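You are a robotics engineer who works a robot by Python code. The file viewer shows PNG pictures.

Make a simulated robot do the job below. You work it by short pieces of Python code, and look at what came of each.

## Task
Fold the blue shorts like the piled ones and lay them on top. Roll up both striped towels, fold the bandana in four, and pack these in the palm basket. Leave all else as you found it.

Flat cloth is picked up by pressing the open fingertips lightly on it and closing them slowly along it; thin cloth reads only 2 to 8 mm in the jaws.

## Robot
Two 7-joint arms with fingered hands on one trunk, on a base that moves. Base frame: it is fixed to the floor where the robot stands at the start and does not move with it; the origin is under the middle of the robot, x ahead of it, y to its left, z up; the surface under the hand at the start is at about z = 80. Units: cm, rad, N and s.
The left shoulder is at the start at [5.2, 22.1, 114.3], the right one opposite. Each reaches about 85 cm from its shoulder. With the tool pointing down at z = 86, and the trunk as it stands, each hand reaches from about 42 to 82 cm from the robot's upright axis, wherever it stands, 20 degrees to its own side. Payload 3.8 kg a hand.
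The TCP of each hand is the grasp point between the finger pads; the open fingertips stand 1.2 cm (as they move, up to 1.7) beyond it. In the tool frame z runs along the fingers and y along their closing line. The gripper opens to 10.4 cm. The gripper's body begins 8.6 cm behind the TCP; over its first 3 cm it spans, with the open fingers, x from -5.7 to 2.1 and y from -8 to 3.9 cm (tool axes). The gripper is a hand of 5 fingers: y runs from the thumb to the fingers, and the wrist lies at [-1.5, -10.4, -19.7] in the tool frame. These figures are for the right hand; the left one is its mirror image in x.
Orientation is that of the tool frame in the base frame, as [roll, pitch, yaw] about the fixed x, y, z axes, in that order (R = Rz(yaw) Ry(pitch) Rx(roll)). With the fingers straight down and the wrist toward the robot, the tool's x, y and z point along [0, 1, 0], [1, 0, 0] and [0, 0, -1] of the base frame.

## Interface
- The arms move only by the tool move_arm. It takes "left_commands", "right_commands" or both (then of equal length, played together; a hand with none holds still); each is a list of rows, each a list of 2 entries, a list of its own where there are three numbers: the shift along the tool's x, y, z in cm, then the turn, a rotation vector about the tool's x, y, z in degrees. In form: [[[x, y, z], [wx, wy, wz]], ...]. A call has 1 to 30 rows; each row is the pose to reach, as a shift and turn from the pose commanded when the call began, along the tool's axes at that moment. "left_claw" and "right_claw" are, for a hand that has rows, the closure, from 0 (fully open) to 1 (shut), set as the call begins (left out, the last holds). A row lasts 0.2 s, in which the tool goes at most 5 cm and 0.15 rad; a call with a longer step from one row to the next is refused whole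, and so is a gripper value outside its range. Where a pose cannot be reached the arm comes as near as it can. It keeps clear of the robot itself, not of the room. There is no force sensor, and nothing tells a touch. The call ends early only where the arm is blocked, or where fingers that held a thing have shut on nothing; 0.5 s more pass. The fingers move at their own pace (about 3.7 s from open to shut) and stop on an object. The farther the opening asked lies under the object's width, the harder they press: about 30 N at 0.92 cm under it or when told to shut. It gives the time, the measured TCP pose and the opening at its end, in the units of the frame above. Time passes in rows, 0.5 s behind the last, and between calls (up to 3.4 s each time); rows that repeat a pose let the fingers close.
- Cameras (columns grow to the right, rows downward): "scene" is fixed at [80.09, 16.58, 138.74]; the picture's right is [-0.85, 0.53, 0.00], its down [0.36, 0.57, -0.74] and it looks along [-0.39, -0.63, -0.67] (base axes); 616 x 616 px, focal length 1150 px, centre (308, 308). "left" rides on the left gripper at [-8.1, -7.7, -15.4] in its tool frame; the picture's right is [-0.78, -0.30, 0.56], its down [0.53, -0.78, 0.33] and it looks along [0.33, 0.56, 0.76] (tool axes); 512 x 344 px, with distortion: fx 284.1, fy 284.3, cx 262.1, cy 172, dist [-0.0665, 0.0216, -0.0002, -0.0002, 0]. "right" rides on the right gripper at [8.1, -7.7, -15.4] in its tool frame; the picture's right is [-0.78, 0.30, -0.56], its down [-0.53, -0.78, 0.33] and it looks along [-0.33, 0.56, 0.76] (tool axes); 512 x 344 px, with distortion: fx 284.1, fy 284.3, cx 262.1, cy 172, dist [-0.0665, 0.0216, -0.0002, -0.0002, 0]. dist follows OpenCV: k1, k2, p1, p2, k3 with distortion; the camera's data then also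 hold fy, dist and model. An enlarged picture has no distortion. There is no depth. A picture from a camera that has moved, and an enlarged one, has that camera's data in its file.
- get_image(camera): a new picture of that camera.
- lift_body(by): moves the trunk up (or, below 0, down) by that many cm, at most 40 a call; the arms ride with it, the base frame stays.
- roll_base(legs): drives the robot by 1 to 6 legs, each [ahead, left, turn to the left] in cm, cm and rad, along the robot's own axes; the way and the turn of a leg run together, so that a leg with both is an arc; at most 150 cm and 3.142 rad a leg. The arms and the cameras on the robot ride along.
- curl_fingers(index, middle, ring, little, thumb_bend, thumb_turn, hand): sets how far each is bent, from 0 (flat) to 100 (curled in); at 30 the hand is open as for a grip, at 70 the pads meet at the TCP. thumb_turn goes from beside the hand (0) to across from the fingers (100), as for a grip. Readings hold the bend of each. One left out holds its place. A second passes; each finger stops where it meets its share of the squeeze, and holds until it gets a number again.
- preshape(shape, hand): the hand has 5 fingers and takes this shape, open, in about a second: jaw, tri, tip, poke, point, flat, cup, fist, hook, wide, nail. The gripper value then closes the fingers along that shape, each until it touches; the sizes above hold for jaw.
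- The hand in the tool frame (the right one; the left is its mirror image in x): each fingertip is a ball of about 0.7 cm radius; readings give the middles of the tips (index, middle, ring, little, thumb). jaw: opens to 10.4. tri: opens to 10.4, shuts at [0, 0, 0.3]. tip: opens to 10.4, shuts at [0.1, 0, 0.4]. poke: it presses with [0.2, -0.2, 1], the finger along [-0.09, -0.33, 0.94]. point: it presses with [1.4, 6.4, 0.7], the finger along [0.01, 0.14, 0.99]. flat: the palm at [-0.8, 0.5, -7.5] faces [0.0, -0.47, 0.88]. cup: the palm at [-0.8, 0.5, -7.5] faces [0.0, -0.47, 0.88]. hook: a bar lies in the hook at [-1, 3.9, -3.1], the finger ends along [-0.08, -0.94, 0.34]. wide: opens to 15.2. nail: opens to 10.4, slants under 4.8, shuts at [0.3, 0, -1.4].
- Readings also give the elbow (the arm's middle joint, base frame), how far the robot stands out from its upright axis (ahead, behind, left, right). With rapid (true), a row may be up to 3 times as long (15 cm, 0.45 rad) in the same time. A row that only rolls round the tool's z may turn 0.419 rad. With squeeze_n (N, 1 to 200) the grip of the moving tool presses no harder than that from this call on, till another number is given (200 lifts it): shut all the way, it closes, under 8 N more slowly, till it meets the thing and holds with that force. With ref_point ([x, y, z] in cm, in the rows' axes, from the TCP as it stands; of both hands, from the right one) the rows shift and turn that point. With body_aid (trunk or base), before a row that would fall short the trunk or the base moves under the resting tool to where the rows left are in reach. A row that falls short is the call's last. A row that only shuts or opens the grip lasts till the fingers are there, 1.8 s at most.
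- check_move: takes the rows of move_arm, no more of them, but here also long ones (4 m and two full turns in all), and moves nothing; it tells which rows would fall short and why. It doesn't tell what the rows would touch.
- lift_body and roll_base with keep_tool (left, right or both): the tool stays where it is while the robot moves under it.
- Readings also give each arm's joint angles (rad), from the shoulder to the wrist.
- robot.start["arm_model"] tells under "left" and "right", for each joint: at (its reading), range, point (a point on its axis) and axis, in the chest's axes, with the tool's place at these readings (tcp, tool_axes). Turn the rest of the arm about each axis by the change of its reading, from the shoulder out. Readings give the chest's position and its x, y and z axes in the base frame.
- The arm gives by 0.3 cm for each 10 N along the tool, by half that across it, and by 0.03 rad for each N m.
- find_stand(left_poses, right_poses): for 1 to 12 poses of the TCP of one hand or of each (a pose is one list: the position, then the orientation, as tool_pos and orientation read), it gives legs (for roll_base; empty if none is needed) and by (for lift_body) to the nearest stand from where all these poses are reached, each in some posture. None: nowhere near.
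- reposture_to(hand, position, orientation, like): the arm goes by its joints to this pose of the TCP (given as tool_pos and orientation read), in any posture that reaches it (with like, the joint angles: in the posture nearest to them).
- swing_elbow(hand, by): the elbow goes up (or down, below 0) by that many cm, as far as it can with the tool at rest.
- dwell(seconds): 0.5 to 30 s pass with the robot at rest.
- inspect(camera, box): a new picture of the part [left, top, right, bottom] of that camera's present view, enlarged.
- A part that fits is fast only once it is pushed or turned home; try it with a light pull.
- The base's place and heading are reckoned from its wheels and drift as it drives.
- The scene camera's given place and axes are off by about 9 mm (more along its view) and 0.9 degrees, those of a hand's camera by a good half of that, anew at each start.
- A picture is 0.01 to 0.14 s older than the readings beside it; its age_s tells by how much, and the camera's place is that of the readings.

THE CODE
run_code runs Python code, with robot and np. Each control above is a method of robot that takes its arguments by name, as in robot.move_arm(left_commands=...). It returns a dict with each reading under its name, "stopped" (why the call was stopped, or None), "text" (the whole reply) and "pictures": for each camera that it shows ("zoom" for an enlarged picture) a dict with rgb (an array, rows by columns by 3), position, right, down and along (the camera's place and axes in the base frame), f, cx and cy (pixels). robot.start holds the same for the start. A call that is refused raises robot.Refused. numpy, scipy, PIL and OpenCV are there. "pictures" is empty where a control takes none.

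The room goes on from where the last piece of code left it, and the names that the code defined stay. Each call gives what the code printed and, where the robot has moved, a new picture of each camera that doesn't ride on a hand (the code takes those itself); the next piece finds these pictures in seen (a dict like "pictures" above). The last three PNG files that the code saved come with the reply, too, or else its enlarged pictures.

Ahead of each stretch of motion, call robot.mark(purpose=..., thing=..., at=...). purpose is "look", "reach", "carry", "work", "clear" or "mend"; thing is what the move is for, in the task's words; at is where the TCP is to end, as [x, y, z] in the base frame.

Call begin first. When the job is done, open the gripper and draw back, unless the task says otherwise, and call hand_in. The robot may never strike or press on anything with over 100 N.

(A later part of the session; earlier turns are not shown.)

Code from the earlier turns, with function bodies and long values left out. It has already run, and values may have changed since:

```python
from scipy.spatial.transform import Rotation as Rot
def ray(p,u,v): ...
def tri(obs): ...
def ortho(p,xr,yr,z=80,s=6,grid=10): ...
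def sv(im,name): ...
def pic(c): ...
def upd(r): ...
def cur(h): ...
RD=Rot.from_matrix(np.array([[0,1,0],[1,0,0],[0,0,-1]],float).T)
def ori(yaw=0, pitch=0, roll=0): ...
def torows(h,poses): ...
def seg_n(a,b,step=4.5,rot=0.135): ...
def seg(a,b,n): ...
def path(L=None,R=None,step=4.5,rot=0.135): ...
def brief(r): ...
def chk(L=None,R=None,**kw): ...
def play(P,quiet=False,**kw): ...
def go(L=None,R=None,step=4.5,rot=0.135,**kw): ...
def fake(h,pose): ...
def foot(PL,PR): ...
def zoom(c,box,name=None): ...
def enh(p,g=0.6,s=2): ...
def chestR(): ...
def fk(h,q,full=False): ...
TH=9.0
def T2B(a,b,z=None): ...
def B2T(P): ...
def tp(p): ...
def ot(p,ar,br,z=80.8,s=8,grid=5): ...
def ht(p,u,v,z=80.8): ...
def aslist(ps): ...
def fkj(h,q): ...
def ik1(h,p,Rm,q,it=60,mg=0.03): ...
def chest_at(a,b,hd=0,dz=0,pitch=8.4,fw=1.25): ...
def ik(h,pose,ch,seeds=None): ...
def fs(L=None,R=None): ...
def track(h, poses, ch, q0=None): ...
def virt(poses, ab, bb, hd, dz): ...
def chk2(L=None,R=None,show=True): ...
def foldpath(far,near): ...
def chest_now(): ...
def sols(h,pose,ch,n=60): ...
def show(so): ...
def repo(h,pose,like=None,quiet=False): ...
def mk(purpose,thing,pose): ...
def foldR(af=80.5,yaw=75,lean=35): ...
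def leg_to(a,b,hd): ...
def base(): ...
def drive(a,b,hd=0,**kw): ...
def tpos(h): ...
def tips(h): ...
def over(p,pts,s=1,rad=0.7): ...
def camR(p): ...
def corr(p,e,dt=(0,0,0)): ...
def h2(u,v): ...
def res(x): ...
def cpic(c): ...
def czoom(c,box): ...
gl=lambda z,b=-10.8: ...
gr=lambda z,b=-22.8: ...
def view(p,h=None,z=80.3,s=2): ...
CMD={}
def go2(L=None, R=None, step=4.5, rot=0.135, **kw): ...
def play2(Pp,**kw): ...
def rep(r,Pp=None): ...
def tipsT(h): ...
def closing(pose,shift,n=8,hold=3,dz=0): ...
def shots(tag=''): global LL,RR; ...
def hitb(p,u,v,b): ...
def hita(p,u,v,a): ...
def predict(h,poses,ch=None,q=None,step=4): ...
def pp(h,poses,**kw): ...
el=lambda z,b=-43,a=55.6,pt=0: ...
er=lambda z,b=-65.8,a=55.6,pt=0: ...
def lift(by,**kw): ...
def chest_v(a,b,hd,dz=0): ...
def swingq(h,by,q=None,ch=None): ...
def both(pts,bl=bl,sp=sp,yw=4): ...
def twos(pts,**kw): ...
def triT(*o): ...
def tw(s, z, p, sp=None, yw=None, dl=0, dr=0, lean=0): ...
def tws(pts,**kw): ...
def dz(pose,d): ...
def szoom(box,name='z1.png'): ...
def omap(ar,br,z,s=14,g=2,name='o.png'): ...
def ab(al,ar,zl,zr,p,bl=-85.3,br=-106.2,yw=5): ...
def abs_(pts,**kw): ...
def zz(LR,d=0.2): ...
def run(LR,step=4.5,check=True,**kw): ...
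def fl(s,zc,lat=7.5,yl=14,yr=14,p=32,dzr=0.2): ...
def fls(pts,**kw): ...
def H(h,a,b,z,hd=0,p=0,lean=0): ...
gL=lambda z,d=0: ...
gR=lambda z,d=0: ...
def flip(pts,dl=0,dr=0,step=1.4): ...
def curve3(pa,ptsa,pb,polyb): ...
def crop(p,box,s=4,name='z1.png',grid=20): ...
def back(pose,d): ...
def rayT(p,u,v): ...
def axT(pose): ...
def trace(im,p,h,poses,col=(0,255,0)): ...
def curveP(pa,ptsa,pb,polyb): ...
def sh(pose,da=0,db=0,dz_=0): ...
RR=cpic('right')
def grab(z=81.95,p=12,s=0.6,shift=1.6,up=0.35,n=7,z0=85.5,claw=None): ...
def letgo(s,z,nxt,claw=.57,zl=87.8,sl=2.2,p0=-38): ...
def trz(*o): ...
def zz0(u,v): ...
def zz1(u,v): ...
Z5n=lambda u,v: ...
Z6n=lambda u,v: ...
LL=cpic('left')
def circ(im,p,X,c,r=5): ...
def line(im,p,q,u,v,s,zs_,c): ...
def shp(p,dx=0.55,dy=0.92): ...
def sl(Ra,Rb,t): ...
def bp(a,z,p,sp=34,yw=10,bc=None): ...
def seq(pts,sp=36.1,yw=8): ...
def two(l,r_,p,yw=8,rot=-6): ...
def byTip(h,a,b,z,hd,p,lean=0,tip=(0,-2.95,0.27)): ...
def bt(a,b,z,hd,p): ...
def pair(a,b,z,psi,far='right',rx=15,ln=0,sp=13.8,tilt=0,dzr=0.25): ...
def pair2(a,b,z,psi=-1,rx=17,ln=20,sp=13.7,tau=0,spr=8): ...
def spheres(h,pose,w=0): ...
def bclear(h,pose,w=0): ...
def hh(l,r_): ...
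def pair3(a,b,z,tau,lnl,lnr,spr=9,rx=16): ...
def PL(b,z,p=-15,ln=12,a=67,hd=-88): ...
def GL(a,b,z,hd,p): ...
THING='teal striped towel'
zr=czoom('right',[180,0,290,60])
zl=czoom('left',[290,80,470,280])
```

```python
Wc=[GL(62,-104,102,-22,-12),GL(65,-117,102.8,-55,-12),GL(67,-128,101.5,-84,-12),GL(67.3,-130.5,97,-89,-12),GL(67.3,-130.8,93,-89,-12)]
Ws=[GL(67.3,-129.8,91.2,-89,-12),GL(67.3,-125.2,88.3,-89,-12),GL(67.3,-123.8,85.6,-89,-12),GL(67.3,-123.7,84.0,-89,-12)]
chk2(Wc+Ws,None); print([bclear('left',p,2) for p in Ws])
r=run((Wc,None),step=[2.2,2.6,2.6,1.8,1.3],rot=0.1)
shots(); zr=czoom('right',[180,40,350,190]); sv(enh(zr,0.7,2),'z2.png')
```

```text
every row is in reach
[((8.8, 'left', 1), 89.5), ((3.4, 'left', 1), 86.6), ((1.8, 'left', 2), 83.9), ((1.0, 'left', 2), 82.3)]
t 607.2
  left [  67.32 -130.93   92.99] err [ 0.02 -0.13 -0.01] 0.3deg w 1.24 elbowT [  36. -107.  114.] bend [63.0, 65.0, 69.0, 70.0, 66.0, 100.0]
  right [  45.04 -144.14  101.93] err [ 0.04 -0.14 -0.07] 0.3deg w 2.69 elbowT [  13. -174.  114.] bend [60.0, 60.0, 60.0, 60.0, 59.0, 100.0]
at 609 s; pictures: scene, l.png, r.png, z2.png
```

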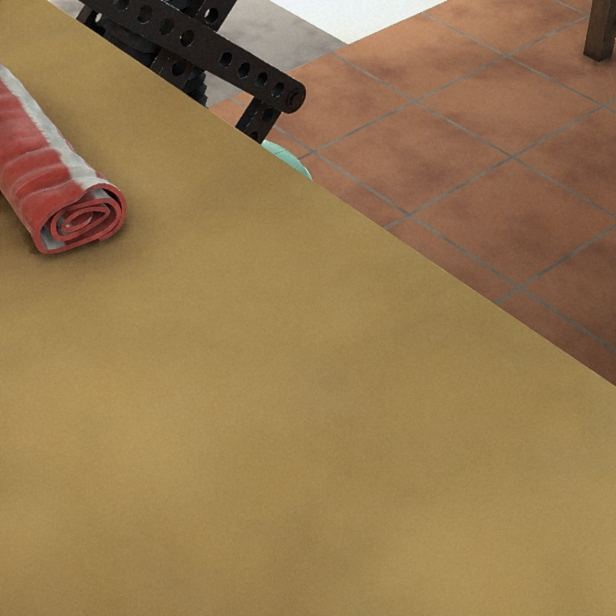

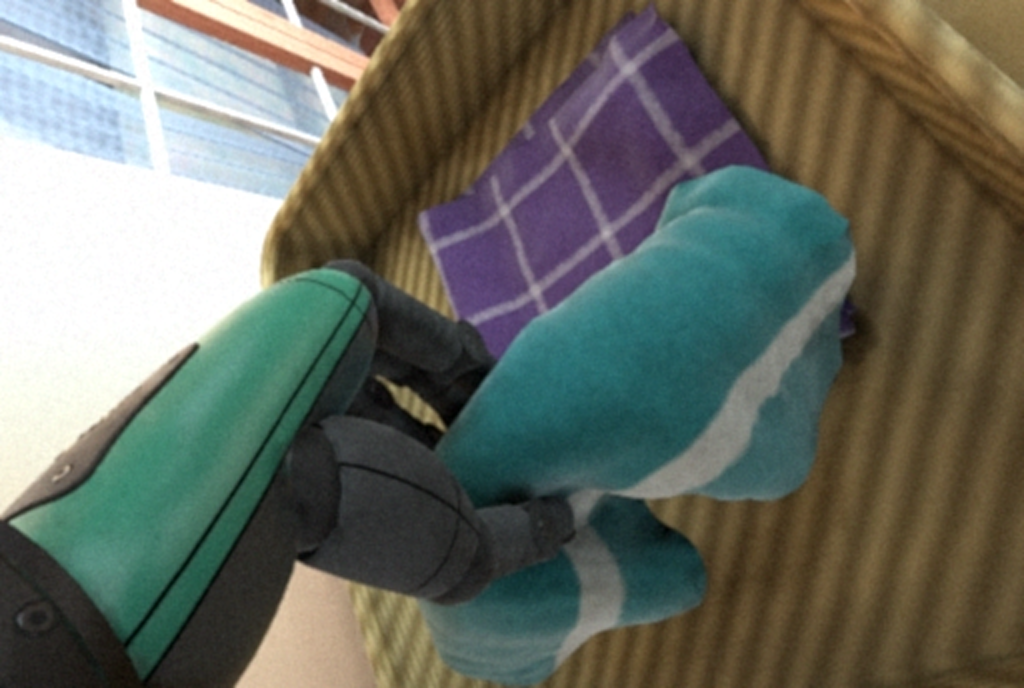

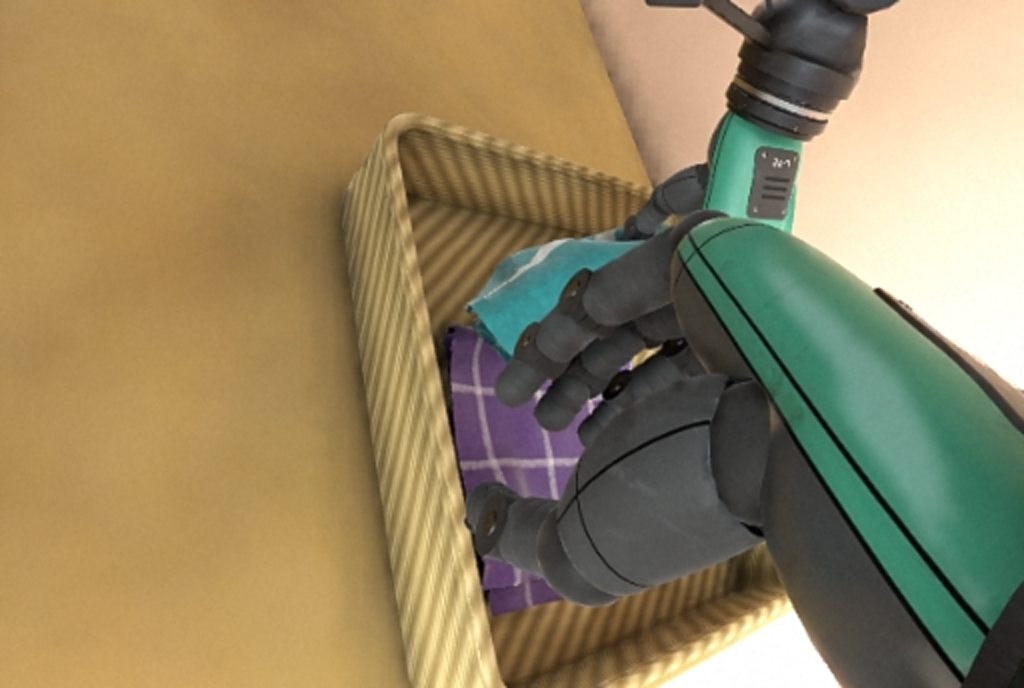

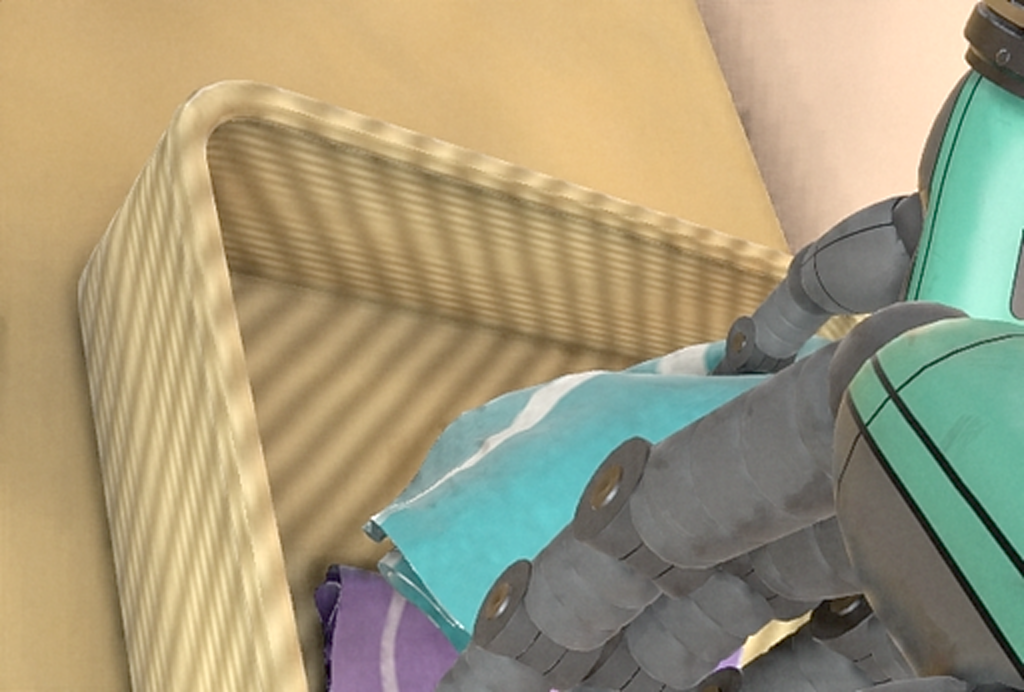

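```python
r=run((Ws[:3],None),step=[0.7,0.8,0.7],rot=0.1)
shots(); zr=czoom('right',[180,60,350,190]); sv(enh(zr,0.7,2),'z2.png')
```

```text
t 612.6
  left [  67.26 -123.87   85.63] err [-0.04 -0.07  0.03] 0.2deg w 1.24 elbowT [  36. -100.  111.] bend [63.0, 65.0, 69.0, 70.0, 66.0, 100.0]
  right [  45.02 -144.14  101.94] err [ 0.02 -0.14 -0.06] 0.4deg w 2.69 elbowT [  13. -174.  114.] bend [60.0, 60.0, 60.0, 60.0, 59.0, 100.0]
at 613 s; pictures: scene, l.png, r.png, z2.png
```

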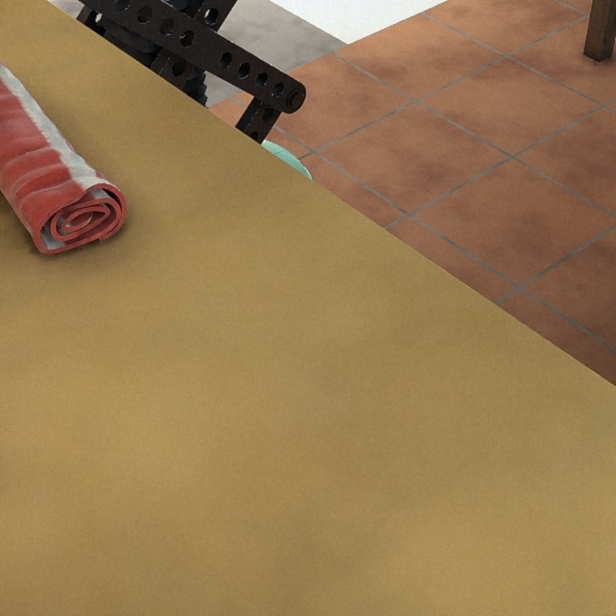

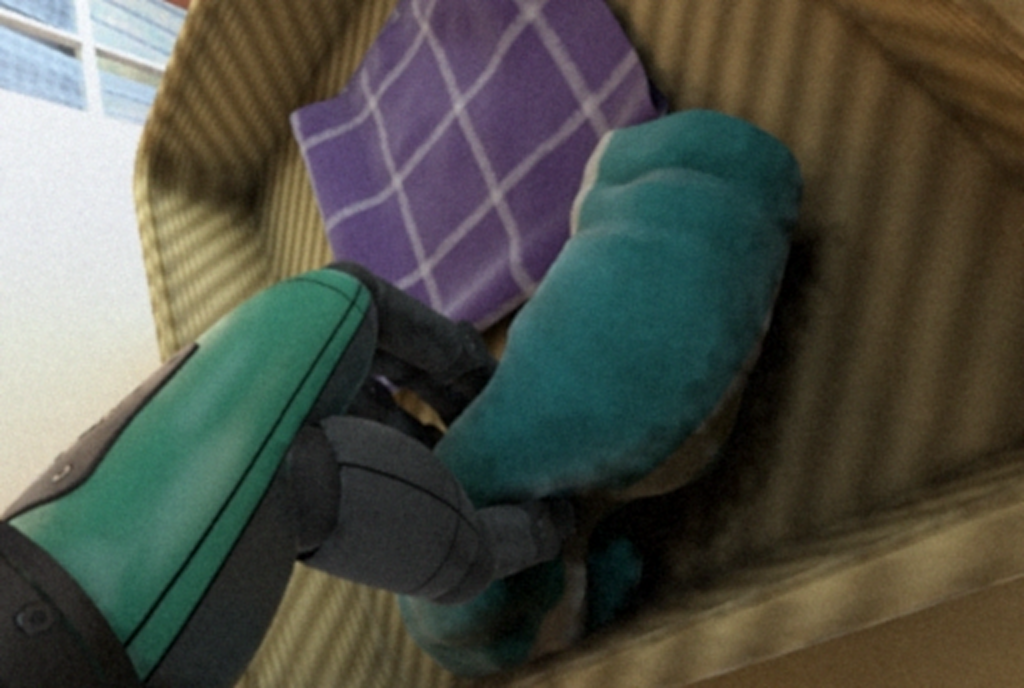

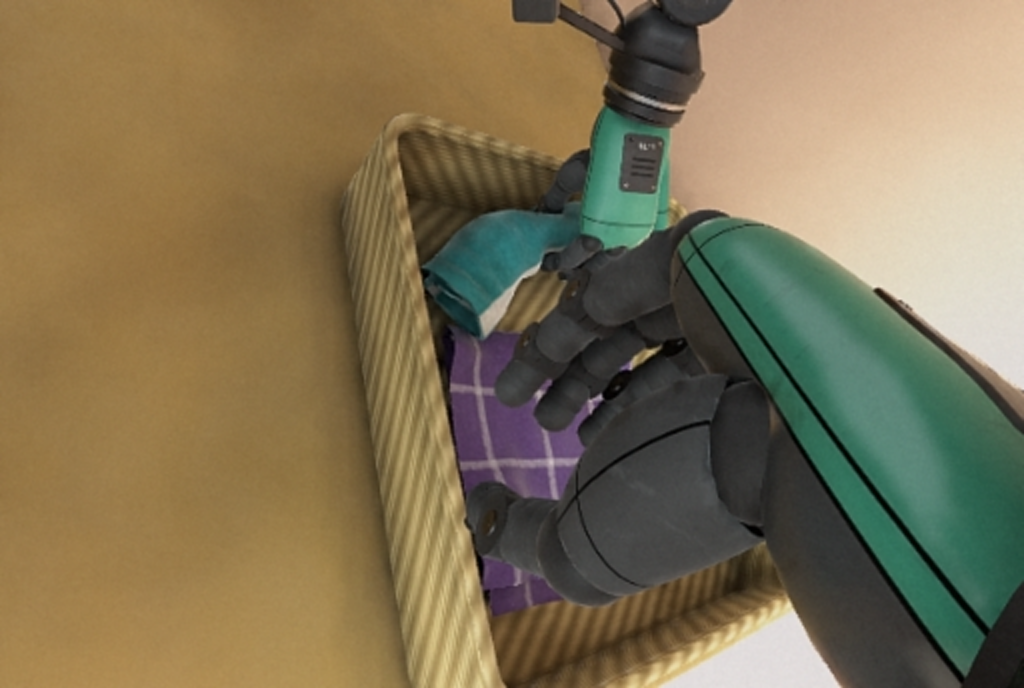

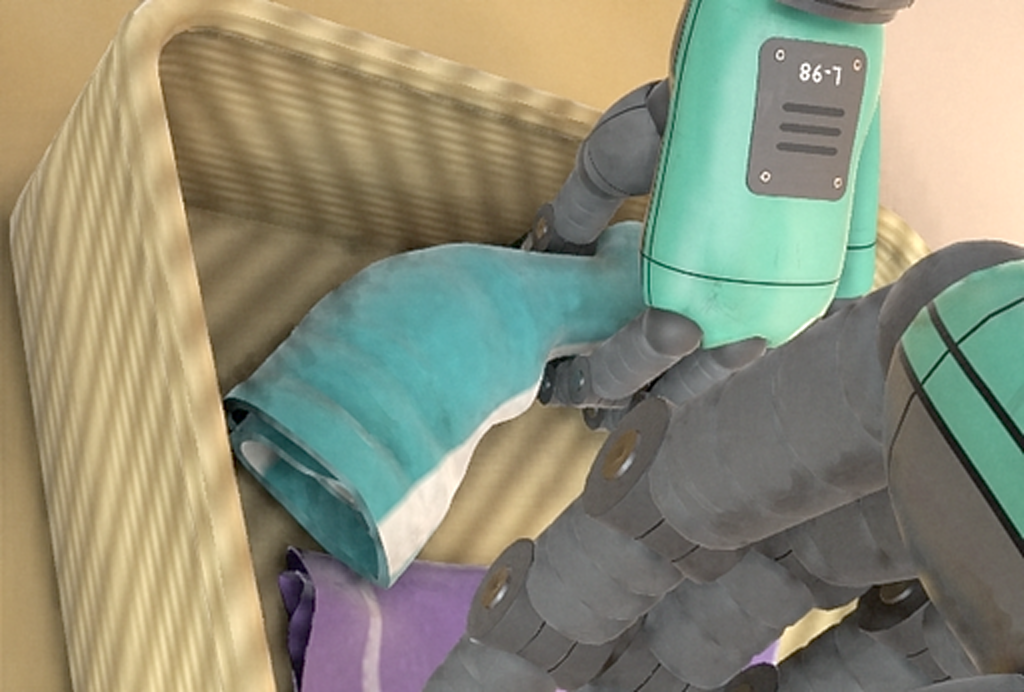

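```python
P1=GL(67.4,-124.9,83.9,-89,-10); P2=GL(67.4,-125.2,84.3,-89,-5); P3=GL(66.5,-125,93,-87,-3)
print([bclear('left',p,w) for p,w in((P1,1.5),(P2,7.5),(GL(67,-125.1,88,-88,-4),7.5),(P3,7.5))])
run(([P1],None),step=0.6)
mk('clear',THING,P3)
r=run(([P2,GL(67.2,-125.2,87,-89,-4),P3],None),step=[0.045,0.9,1.8],rot=0.1,left_claw=.25)
shots(); zr=czoom('right',[180,60,350,190]); sv(enh(zr,0.7,2),'z2.png')
```

```text
[((2.0, 'left', 2), 82.3), ((0.6, 'left', 2), 82.5), ((0.8, 'left', 1), 86.3), ((3.2, 'left', 0), 91.4)]
t 613.9
  left [  67.33 -124.91   84.01] err [-0.07 -0.01  0.11] 0.4deg w 1.24 elbowT [  36. -101.  110.] bend [64.0, 64.0, 69.0, 70.0, 66.0, 100.0]
  right [  45.01 -144.14  101.94] err [ 0.01 -0.14 -0.06] 0.4deg w 2.69 elbowT [  13. -174.  114.] bend [60.0, 60.0, 60.0, 60.0, 59.0, 100.0]
t 618.6
  left [  66.43 -125.     93.06] err [-0.07 -0.    0.06] 0.2deg w 7.84 elbowT [ 36. -96. 112.] bend [40.0, 40.0, 40.0, 41.0, 40.0, 99.0]
  right [  45.02 -144.13  101.93] err [ 0.02 -0.13 -0.07] 0.4deg w 2.69 elbowT [  13. -174.  114.] bend [60.0, 60.0, 60.0, 60.0, 59.0, 100.0]
at 619 s; pictures: scene, l.png, r.png, z2.png
```

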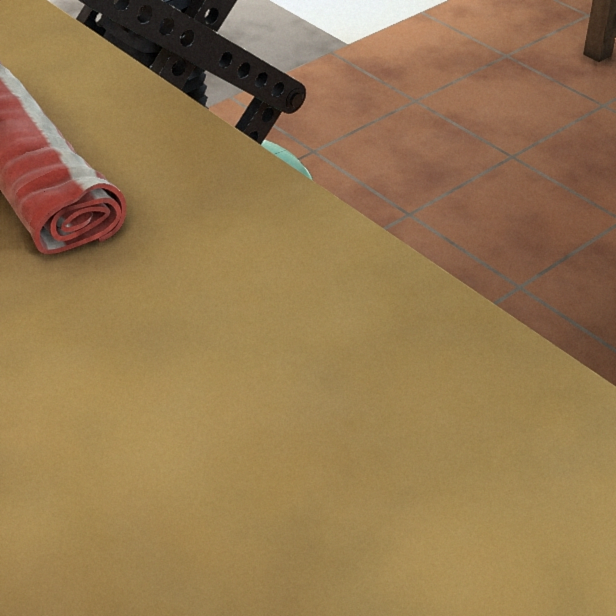

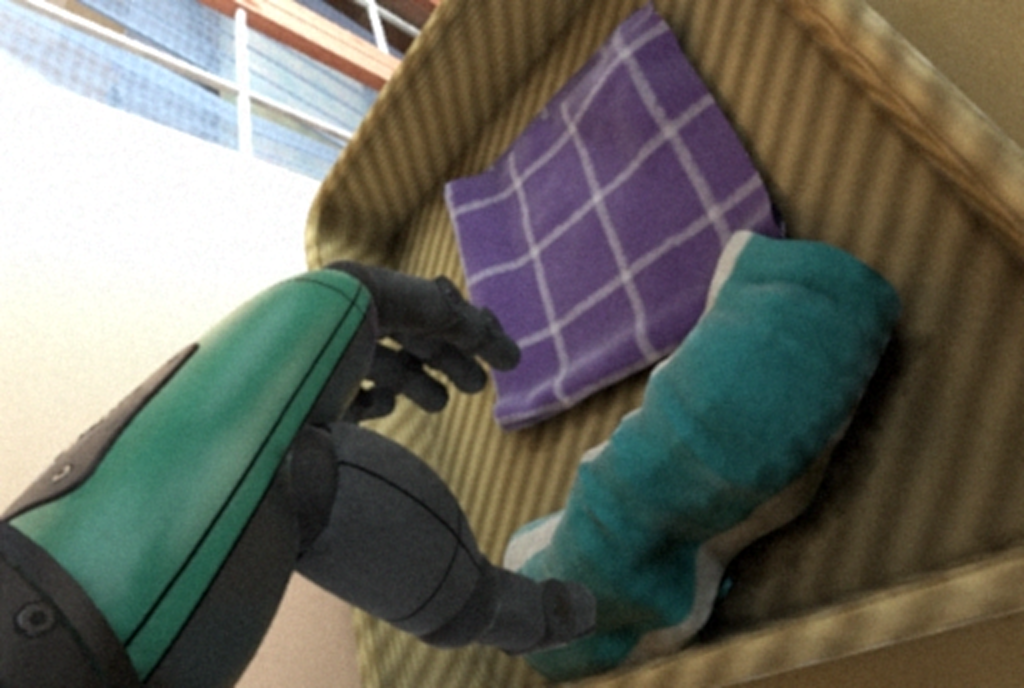

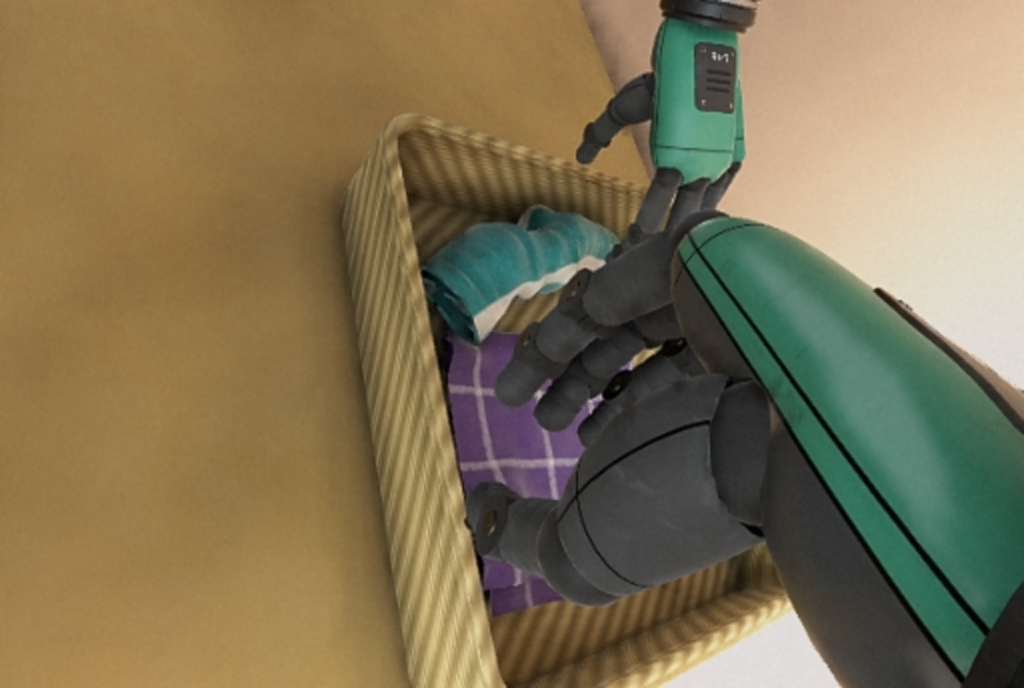

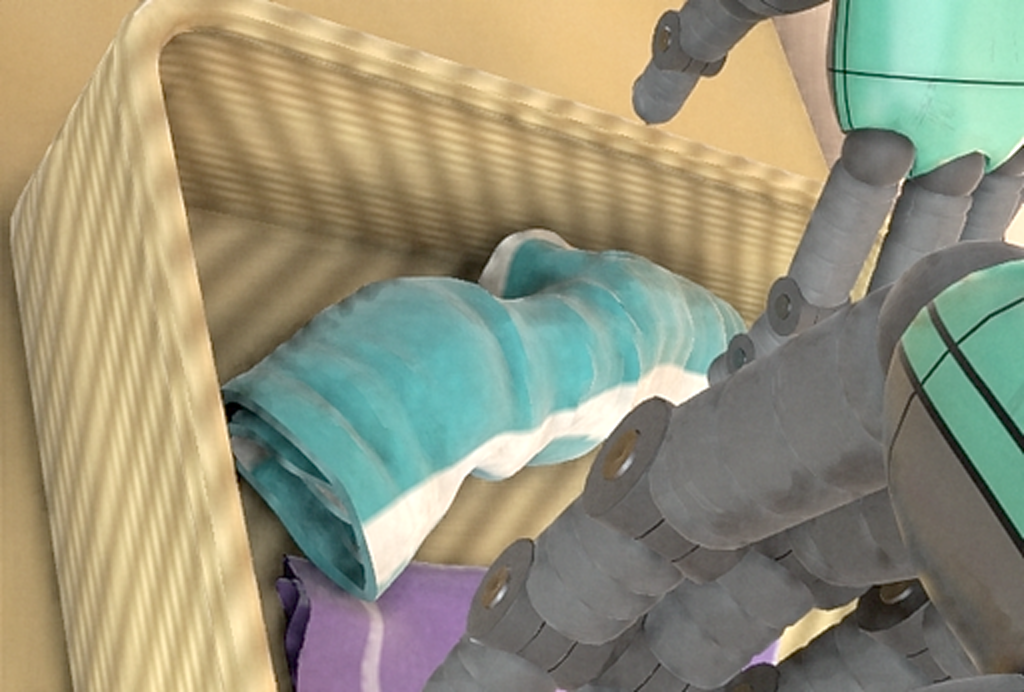

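```python
shots()
zl=czoom('left',[235,100,470,344]); sv(enh(zl,0.55,2),'z3.png')
sv(np.hstack([ot(LL,(48,90),(-160,-114),83.5,16,2),ot(RR,(48,90),(-160,-114),83.5,16,2)]),'o.png')
```

```text
at 619 s; pictures: r.png, z3.png, o.png
```

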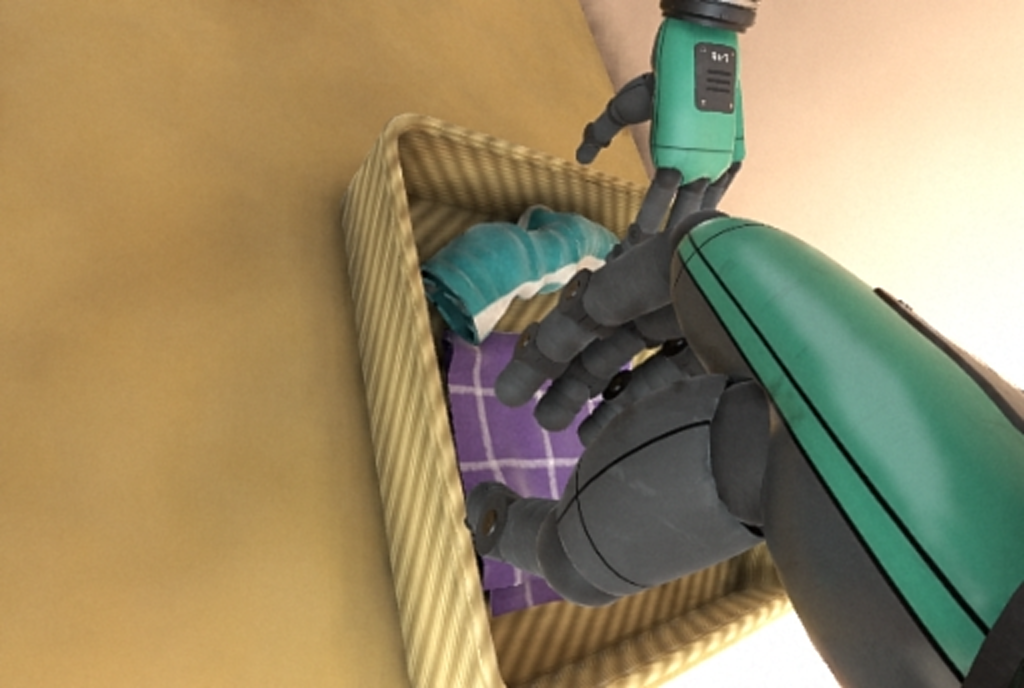

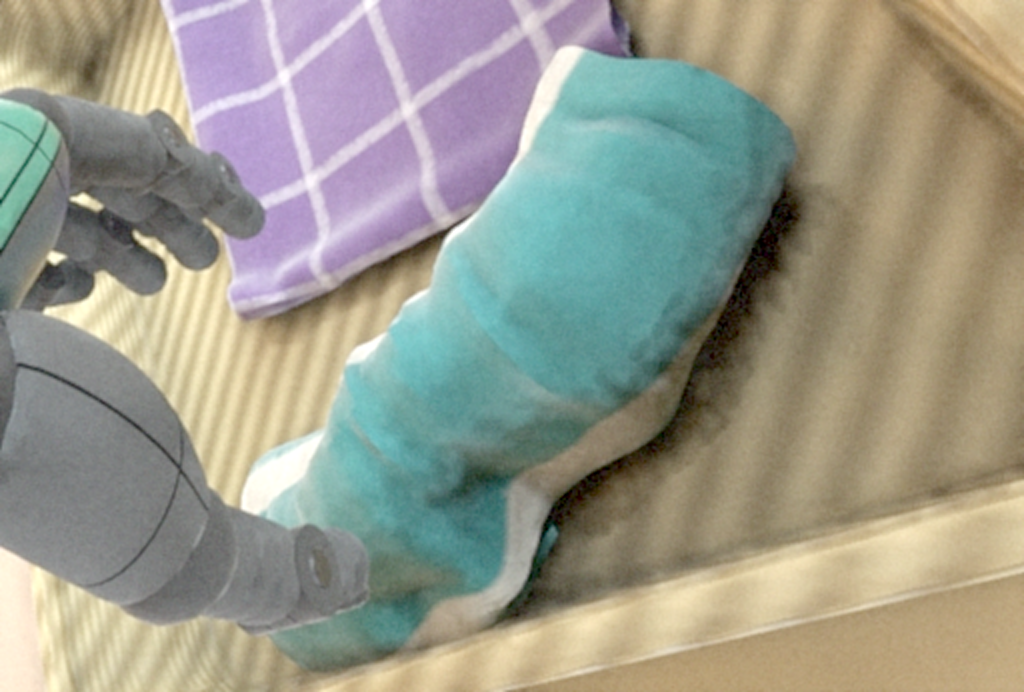

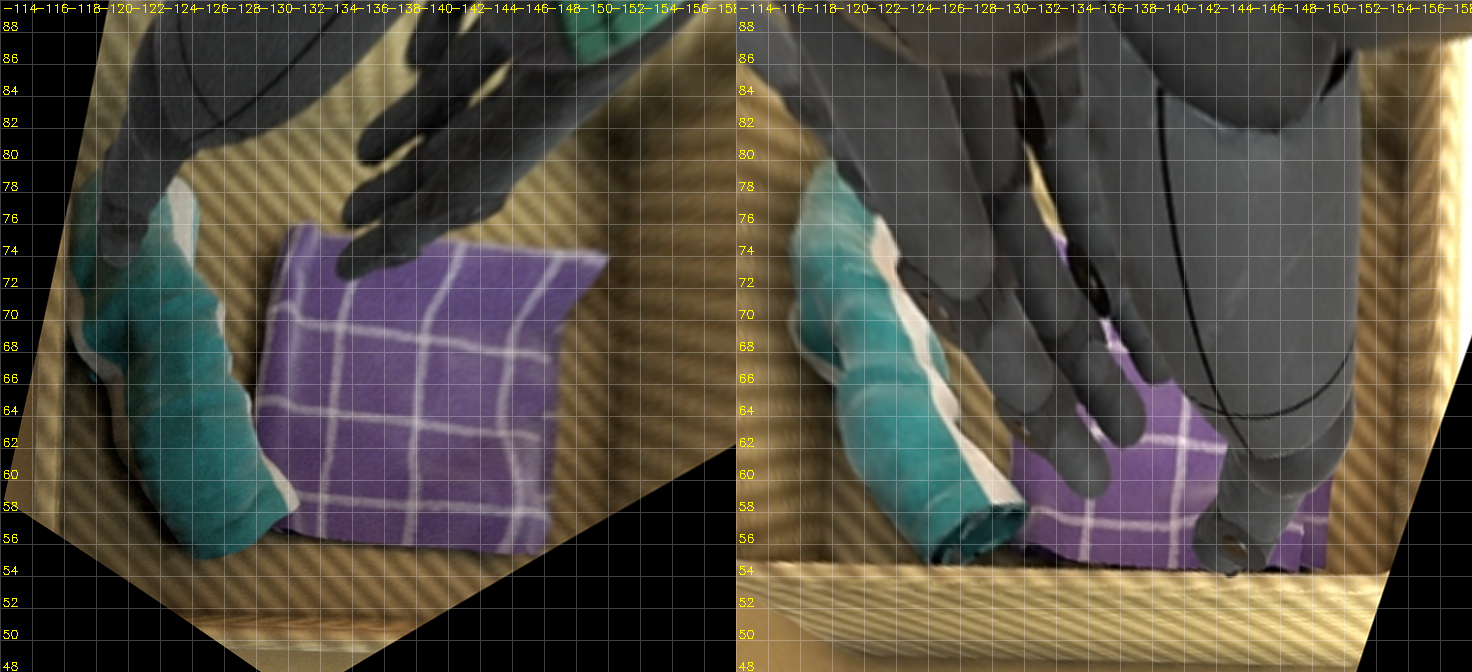

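```python
def duo(a,b,z,psi,p,ti=13,lnl=-18,lnr=-4,ul=8.2,ur=-5.3):
    # both hands across a roll whose middle is (a,b) and whose normal has heading psi
    v=np.array([-np.sin(np.radians(psi)),np.cos(np.radians(psi))]); out=[]
    for h,u,sg,ln in(('left',ul,-1,lnl),('right',ur,1,lnr)):
        q=np.array([a,b])+v*u; s=1 if h=='right' else -1
        R=Rot.from_euler('z',TH+psi,degrees=True)*Rot.from_euler('y',-p,degrees=True)*Rot.from_euler('z',sg*ti,degrees=True)*Rot.from_euler('x',-s*ln,degrees=True)*RD
        out.append((T2B(q[0],q[1],z+(0.25 if h=='right' else 0)),R))
    return tuple(out)
l,r_=duo(80,-141,84.5,0,18); print(axT(l)[2],axT(r_)[2],hh(l,r_),bclear('left',l,3),bclear('right',r_,3),bclear('right',sh(r_,-1.2,0,0.5),7))
pick=[duo(44,-75,93,-9.5,8),duo(46.3,-75.5,82.8,-9.5,8),duo(52,-80,99,-5,5)]
for bb in(-85,-92,-100):
    ch=chest_v(3,bb,0); print('pick base',bb); qq={}
    for k,h in enumerate(('left','right')):
        o=predict(h,[x[k] for x in pick],ch=ch); qq[h]=o[-1][0]; print('  ',h,[(q[[3,5]].tolist(),e.astype(int).tolist(),bool(ok)) for q,e,ok in o])
for bb in(-134,-140):
  for p in(10,18):
    ch=chest_v(3.5,bb,0); print('place base',bb,p)
    for k,h in enumerate(('left','right')):
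        o=predict(h,[x[k] for x in (duo(81,-141,93,0,p),duo(81,-141,87,0,p),duo(80,-141,84.3,0,p))],ch=ch,q=qq[h]); print('  ',h,[(q[[3,5]].tolist(),e.astype(int).tolist(),bool(ok)) for q,e,ok in o])
```

```text
[ 0.23 -0.3  -0.93] [ 0.29  0.07 -0.95] (1.5, (np.int64(7), np.int64(7))) ((-0.0, 'far', 19), 82.7) ((0.5, 'far', 19), 82.9) ((0.6, 'far', 19), 82.8)
pick base -85
   left [([2.32, -0.61], [12, -34, 115], True), ([2.11, -0.43], [16, -35, 111], True), ([2.1, -0.91], [21, -37, 114], True)]
   right [([2.21, -1.84], [31, -114, 100], True), ([2.04, -1.56], [28, -116, 98], True), ([2.07, -1.66], [32, -119, 105], True)]
pick base -92
   left [([2.23, -0.55], [8, -41, 117], True), ([2.03, -0.34], [12, -41, 114], True), ([2.06, -0.85], [17, -42, 115], True)]
   right [([2.0, -1.86], [33, -114, 101], True), ([1.84, -1.6], [30, -117, 98], True), ([1.91, -1.7], [34, -119, 105], True)]
pick base -100
   left [([2.07, -0.59], [5, -49, 119], True), ([1.88, -0.4], [10, -49, 115], True), ([1.95, -0.83], [13, -49, 116], True)]
   right [([1.7, -1.82], [32, -115, 103], True), ([1.56, -1.58], [31, -117, 100], True), ([1.67, -1.69], [35, -120, 106], True)]
place base -134 10
   left [([0.19, -0.67], [37, -117, 113], False), ([0.06, -0.58], [36, -120, 111], False), ([0.06, -0.54], [36, -119, 109], False)]
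   right [([0.67, -0.84], [36, -160, 110], True), ([0.53, -0.71], [36, -158, 108], True), ([0.6, -0.68], [35, -159, 106], True)]
place base -134 18
   left [([0.61, -0.53], [37, -111, 111], True), ([0.37, -0.43], [36, -115, 109], True), ([0.42, -0.39], [36, -114, 107], True)]
   right [([0.9, -0.73], [35, -163, 108], True), ([0.79, -0.6], [35, -162, 106], True), ([0.82, -0.56], [34, -162, 104], True)]
place base -140 10
   left [([0.36, -0.71], [37, -118, 112], True), ([0.12, -0.62], [37, -121, 111], False), ([0.19, -0.58], [36, -120, 109], False)]
   right [([0.54, -0.82], [37, -162, 111], True), ([0.33, -0.66], [36, -159, 110], True), ([0.44, -0.65], [36, -160, 108], True)]
place base -140 18
   left [([0.72, -0.55], [36, -113, 110], True), ([0.55, -0.46], [36, -115, 108], True), ([0.59, -0.41], [35, -115, 106], True)]
   right [([0.82, -0.73], [36, -165, 108], True), ([0.69, -0.6], [36, -164, 106], True), ([0.73, -0.57], [35, -164, 105], True)]
at 619 s; pictures: none, as the robot has not moved
```

```python
THING='red striped towel'
l,r_=duo(44,-101.7,95,-9.5,12)
Lw=[GL(60,-115,100,-58,3),l]; Rw=[H('right',43,-130,101,35,8),r_]
for t in np.linspace(0,1,5):
    f=lambda A,B:(A[0]*(1-t)+B[0]*t,sl(A[1],B[1],t))
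    print(hh(f(cur('left'),Lw[0]),f(cur('right'),Rw[0]))[0],hh(f(Lw[0],Lw[1]),f(Rw[0],Rw[1]))[0],end=' | ')
mk('reach',THING,T2B(46.3,-75.5,83))
r=run((Lw,Rw),step=3.2,rot=0.11,left_claw=.08,right_claw=.1)
r=drive(3,-97,0); CMD.clear(); rep(r)
shots(); sv(view(LL,'left',82),'l.png'); sv(view(RR,'right',82),'r.png')
```

```text
19.1 10.8 | 17.8 10.8 | 15.4 8.2 | 12.9 4.5 | 10.8 1.5 | t 622.0
  left [ 45.39 -93.65  95.18] err [ 0.03 -0.04  0.18] 0.2deg w 9.66 elbowT [  4. -72. 118.] bend [33.0, 33.0, 33.0, 35.0, 33.0, 98.0]
  right [  43.09 -107.13   95.25] err [-0.03 -0.2   0.  ] 0.2deg w 9.52 elbowT [  34. -141.  104.] bend [33.0, 34.0, 34.0, 34.0, 33.0, 98.0]
leg [-8.000e-02  2.622e+01  1.000e-02] -> base (np.float64(2.94), np.float64(-97.46), np.float64(-0.18)) t 624.4 stopped None
t 624.4
  left [ 45.14 -67.64  95.24]  w 9.66 elbowT [  4. -46. 118.] bend [33.0, 33.0, 33.0, 35.0, 33.0, 98.0]
  right [ 42.98 -81.14  95.32]  w 9.52 elbowT [  34. -115.  104.] bend [33.0, 34.0, 34.0, 34.0, 33.0, 98.0]
at 624 s; pictures: scene, l.png, r.png
```

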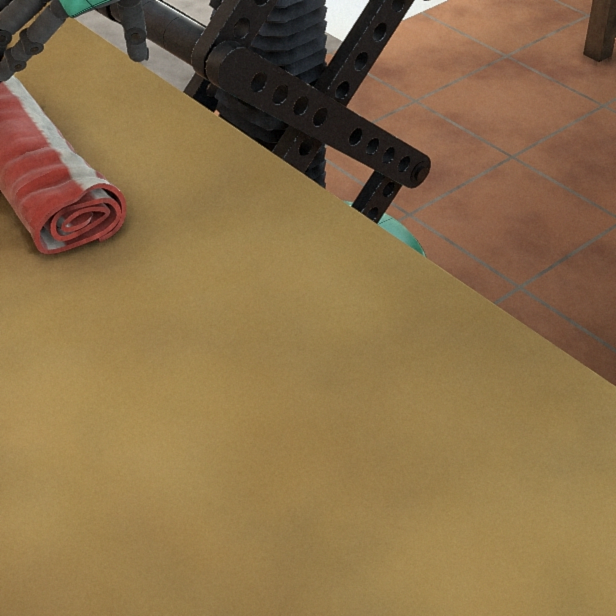

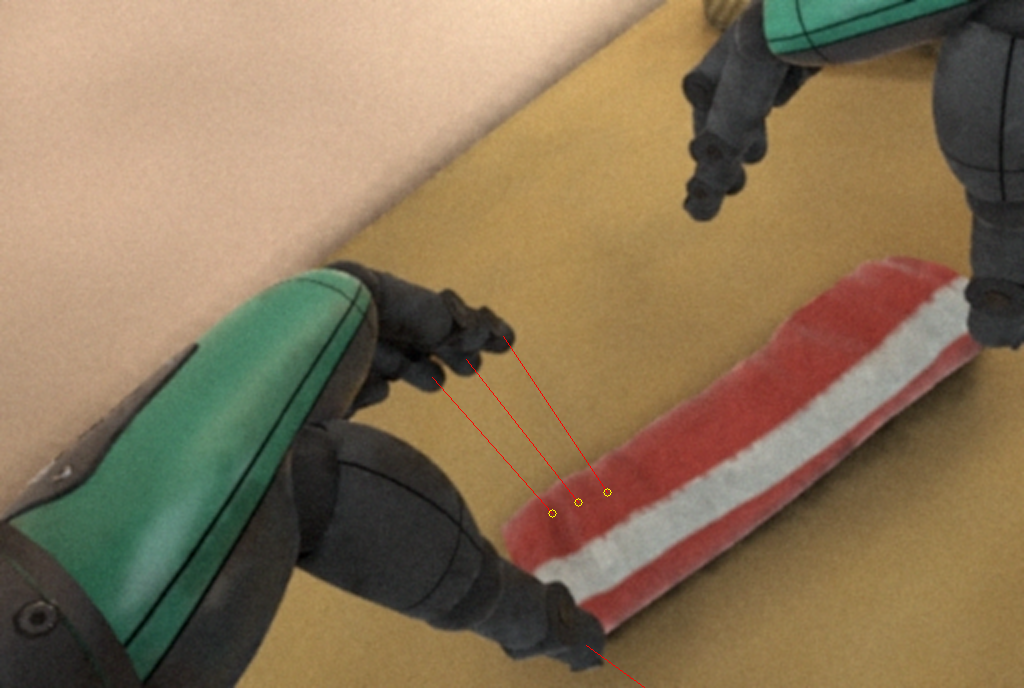

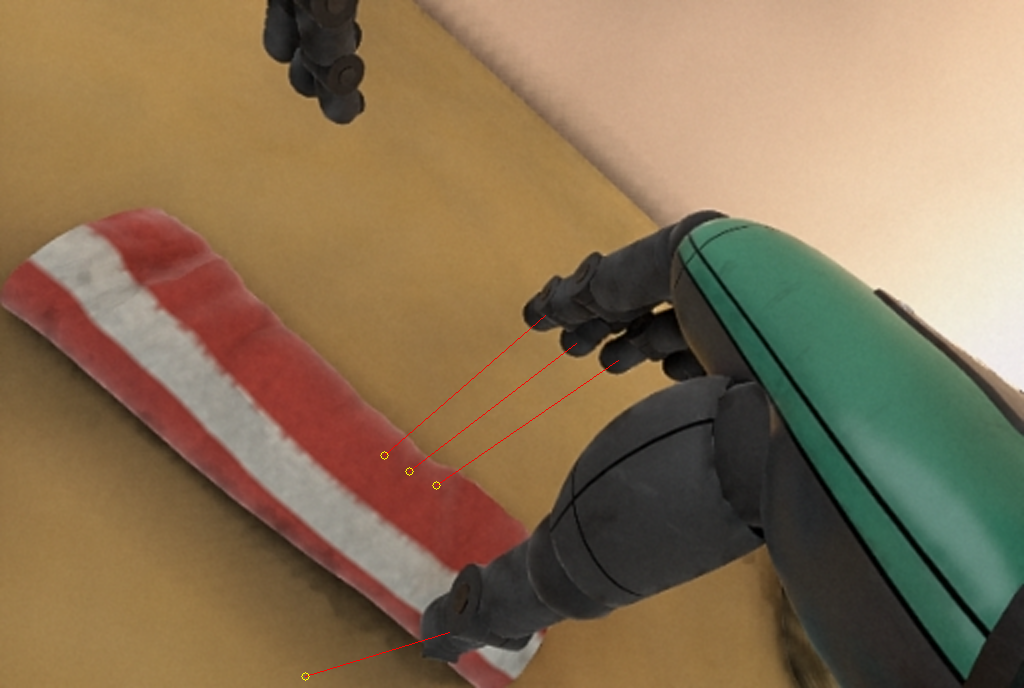

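```python
shots()
sv(np.hstack([ot(LL,(36,58),(-95,-57),83,18,2),ot(RR,(36,58),(-95,-57),83,18,2)]),'o.png')
print('L near',[ht(LL,*h2(*uv),82.2).tolist() for uv in [(610,632),(760,525),(880,425),(978,355)]])
print('L far',[ht(LL,*h2(*uv),83.6).tolist() for uv in [(505,525),(610,450),(740,360),(870,265)]])
print('R near',[ht(RR,*h2(*uv),82.2).tolist() for uv in [(3,302),(150,428),(300,552),(470,683)]])
print('R far',[ht(RR,*h2(*uv),83.6).tolist() for uv in [(160,212),(270,312),(390,425),(525,528)]])
print('L stripe end',triT((LL,540,572),(RR,90,226)))
```

```text
L near [[44.2, -65.7, 82.2], [42.7, -74.5, 82.2], [41.8, -82.4, 82.2], [40.6, -88.6, 82.2]]
L far [[51.8, -65.0, 83.6], [50.7, -72.1, 83.6], [49.1, -80.9, 83.6], [47.6, -90.4, 83.6]]
R near [[44.7, -62.9, 82.2], [43.3, -70.6, 82.2], [41.8, -78.8, 82.2], [40.2, -88.8, 82.2]]
R far [[52.1, -64.2, 83.6], [50.8, -71.3, 83.6], [49.0, -79.5, 83.6], [48.1, -88.8, 83.6]]
L stripe end (array([ 45.45, -65.46,  89.04]), array([0.09, 0.09]))
at 624 s; pictures: l.png, r.png, o.png
```

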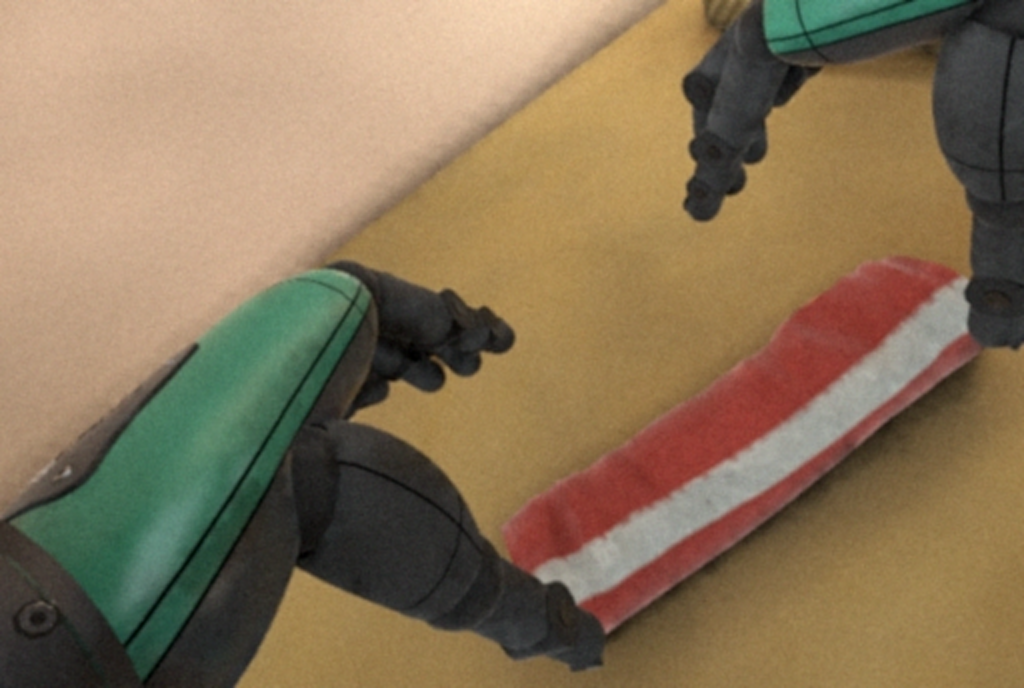

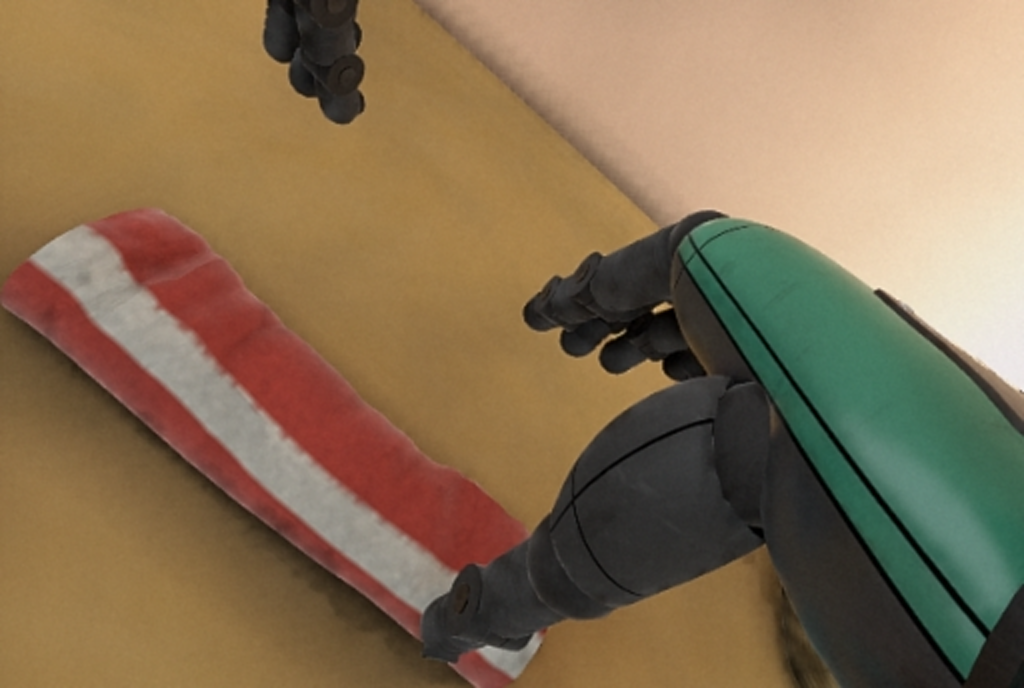

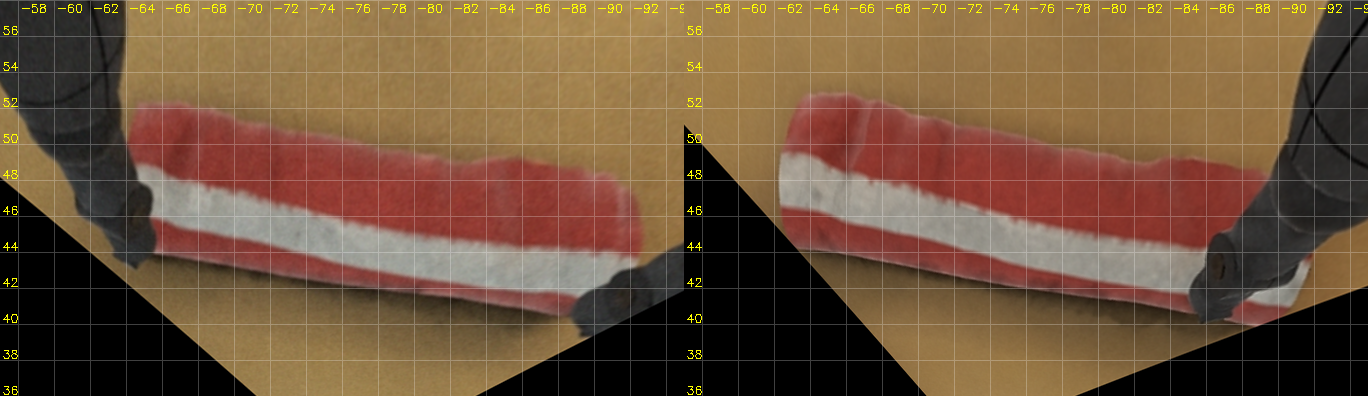

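```python
RC=(45.9,-77.0,-9.5)
o=[duo(RC[0],RC[1],z,RC[2],12) for z in (88,82.9)]
for h,ps in zip(('left','right'),o[-1]): print(h,np.round(spheres(h,ps,9.5)[0][[0,9,12,15,18]],1).tolist())
LR=([x[0] for x in o],[x[1] for x in o])
mk('reach',THING,LR[0][-1])
run(LR,step=[2.0,1.3])
r=play2({'left':closing(o[-1][0],0,10,4,0.1),'right':closing(o[-1][1],0,10,4,0.1)},left_claw=.76,right_claw=.78,squeeze_n=9)
shots()
```

```text
left [[42.3, -66.9, 81.5], [52.0, -71.6, 83.8], [52.7, -70.2, 83.3], [53.4, -68.5, 83.3], [53.9, -66.8, 84.1]]
right [[39.7, -82.6, 81.7], [50.4, -81.3, 83.9], [50.5, -83.0, 83.8], [50.5, -84.7, 84.2], [50.4, -86.2, 85.4]]
t 627.0
  left [ 47.31 -68.89  82.87] err [ 0.05  0.02 -0.03] 0.3deg w 9.66 elbowT [ 10. -46. 115.] bend [33.0, 33.0, 33.0, 35.0, 33.0, 98.0]
  right [ 45.01 -82.06  83.1 ] err [-0.02  0.17 -0.05] 0.2deg w 9.52 elbowT [  31. -118.  100.] bend [33.0, 34.0, 34.0, 34.0, 33.0, 98.0]
t 631.4
  left [ 47.24 -68.92  83.  ] err [-0.01 -0.01  0.  ] 0.3deg w 2.01 elbowT [ 10. -46. 115.] bend [61.0, 63.0, 66.0, 69.0, 61.0, 100.0]
  right [ 45.   -82.01  83.26] err [-0.03  0.22  0.01] 0.2deg w 1.73 elbowT [  31. -118.  100.] bend [61.0, 63.0, 68.0, 69.0, 62.0, 100.0]
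at 631 s; pictures: scene, l.png, r.png
```

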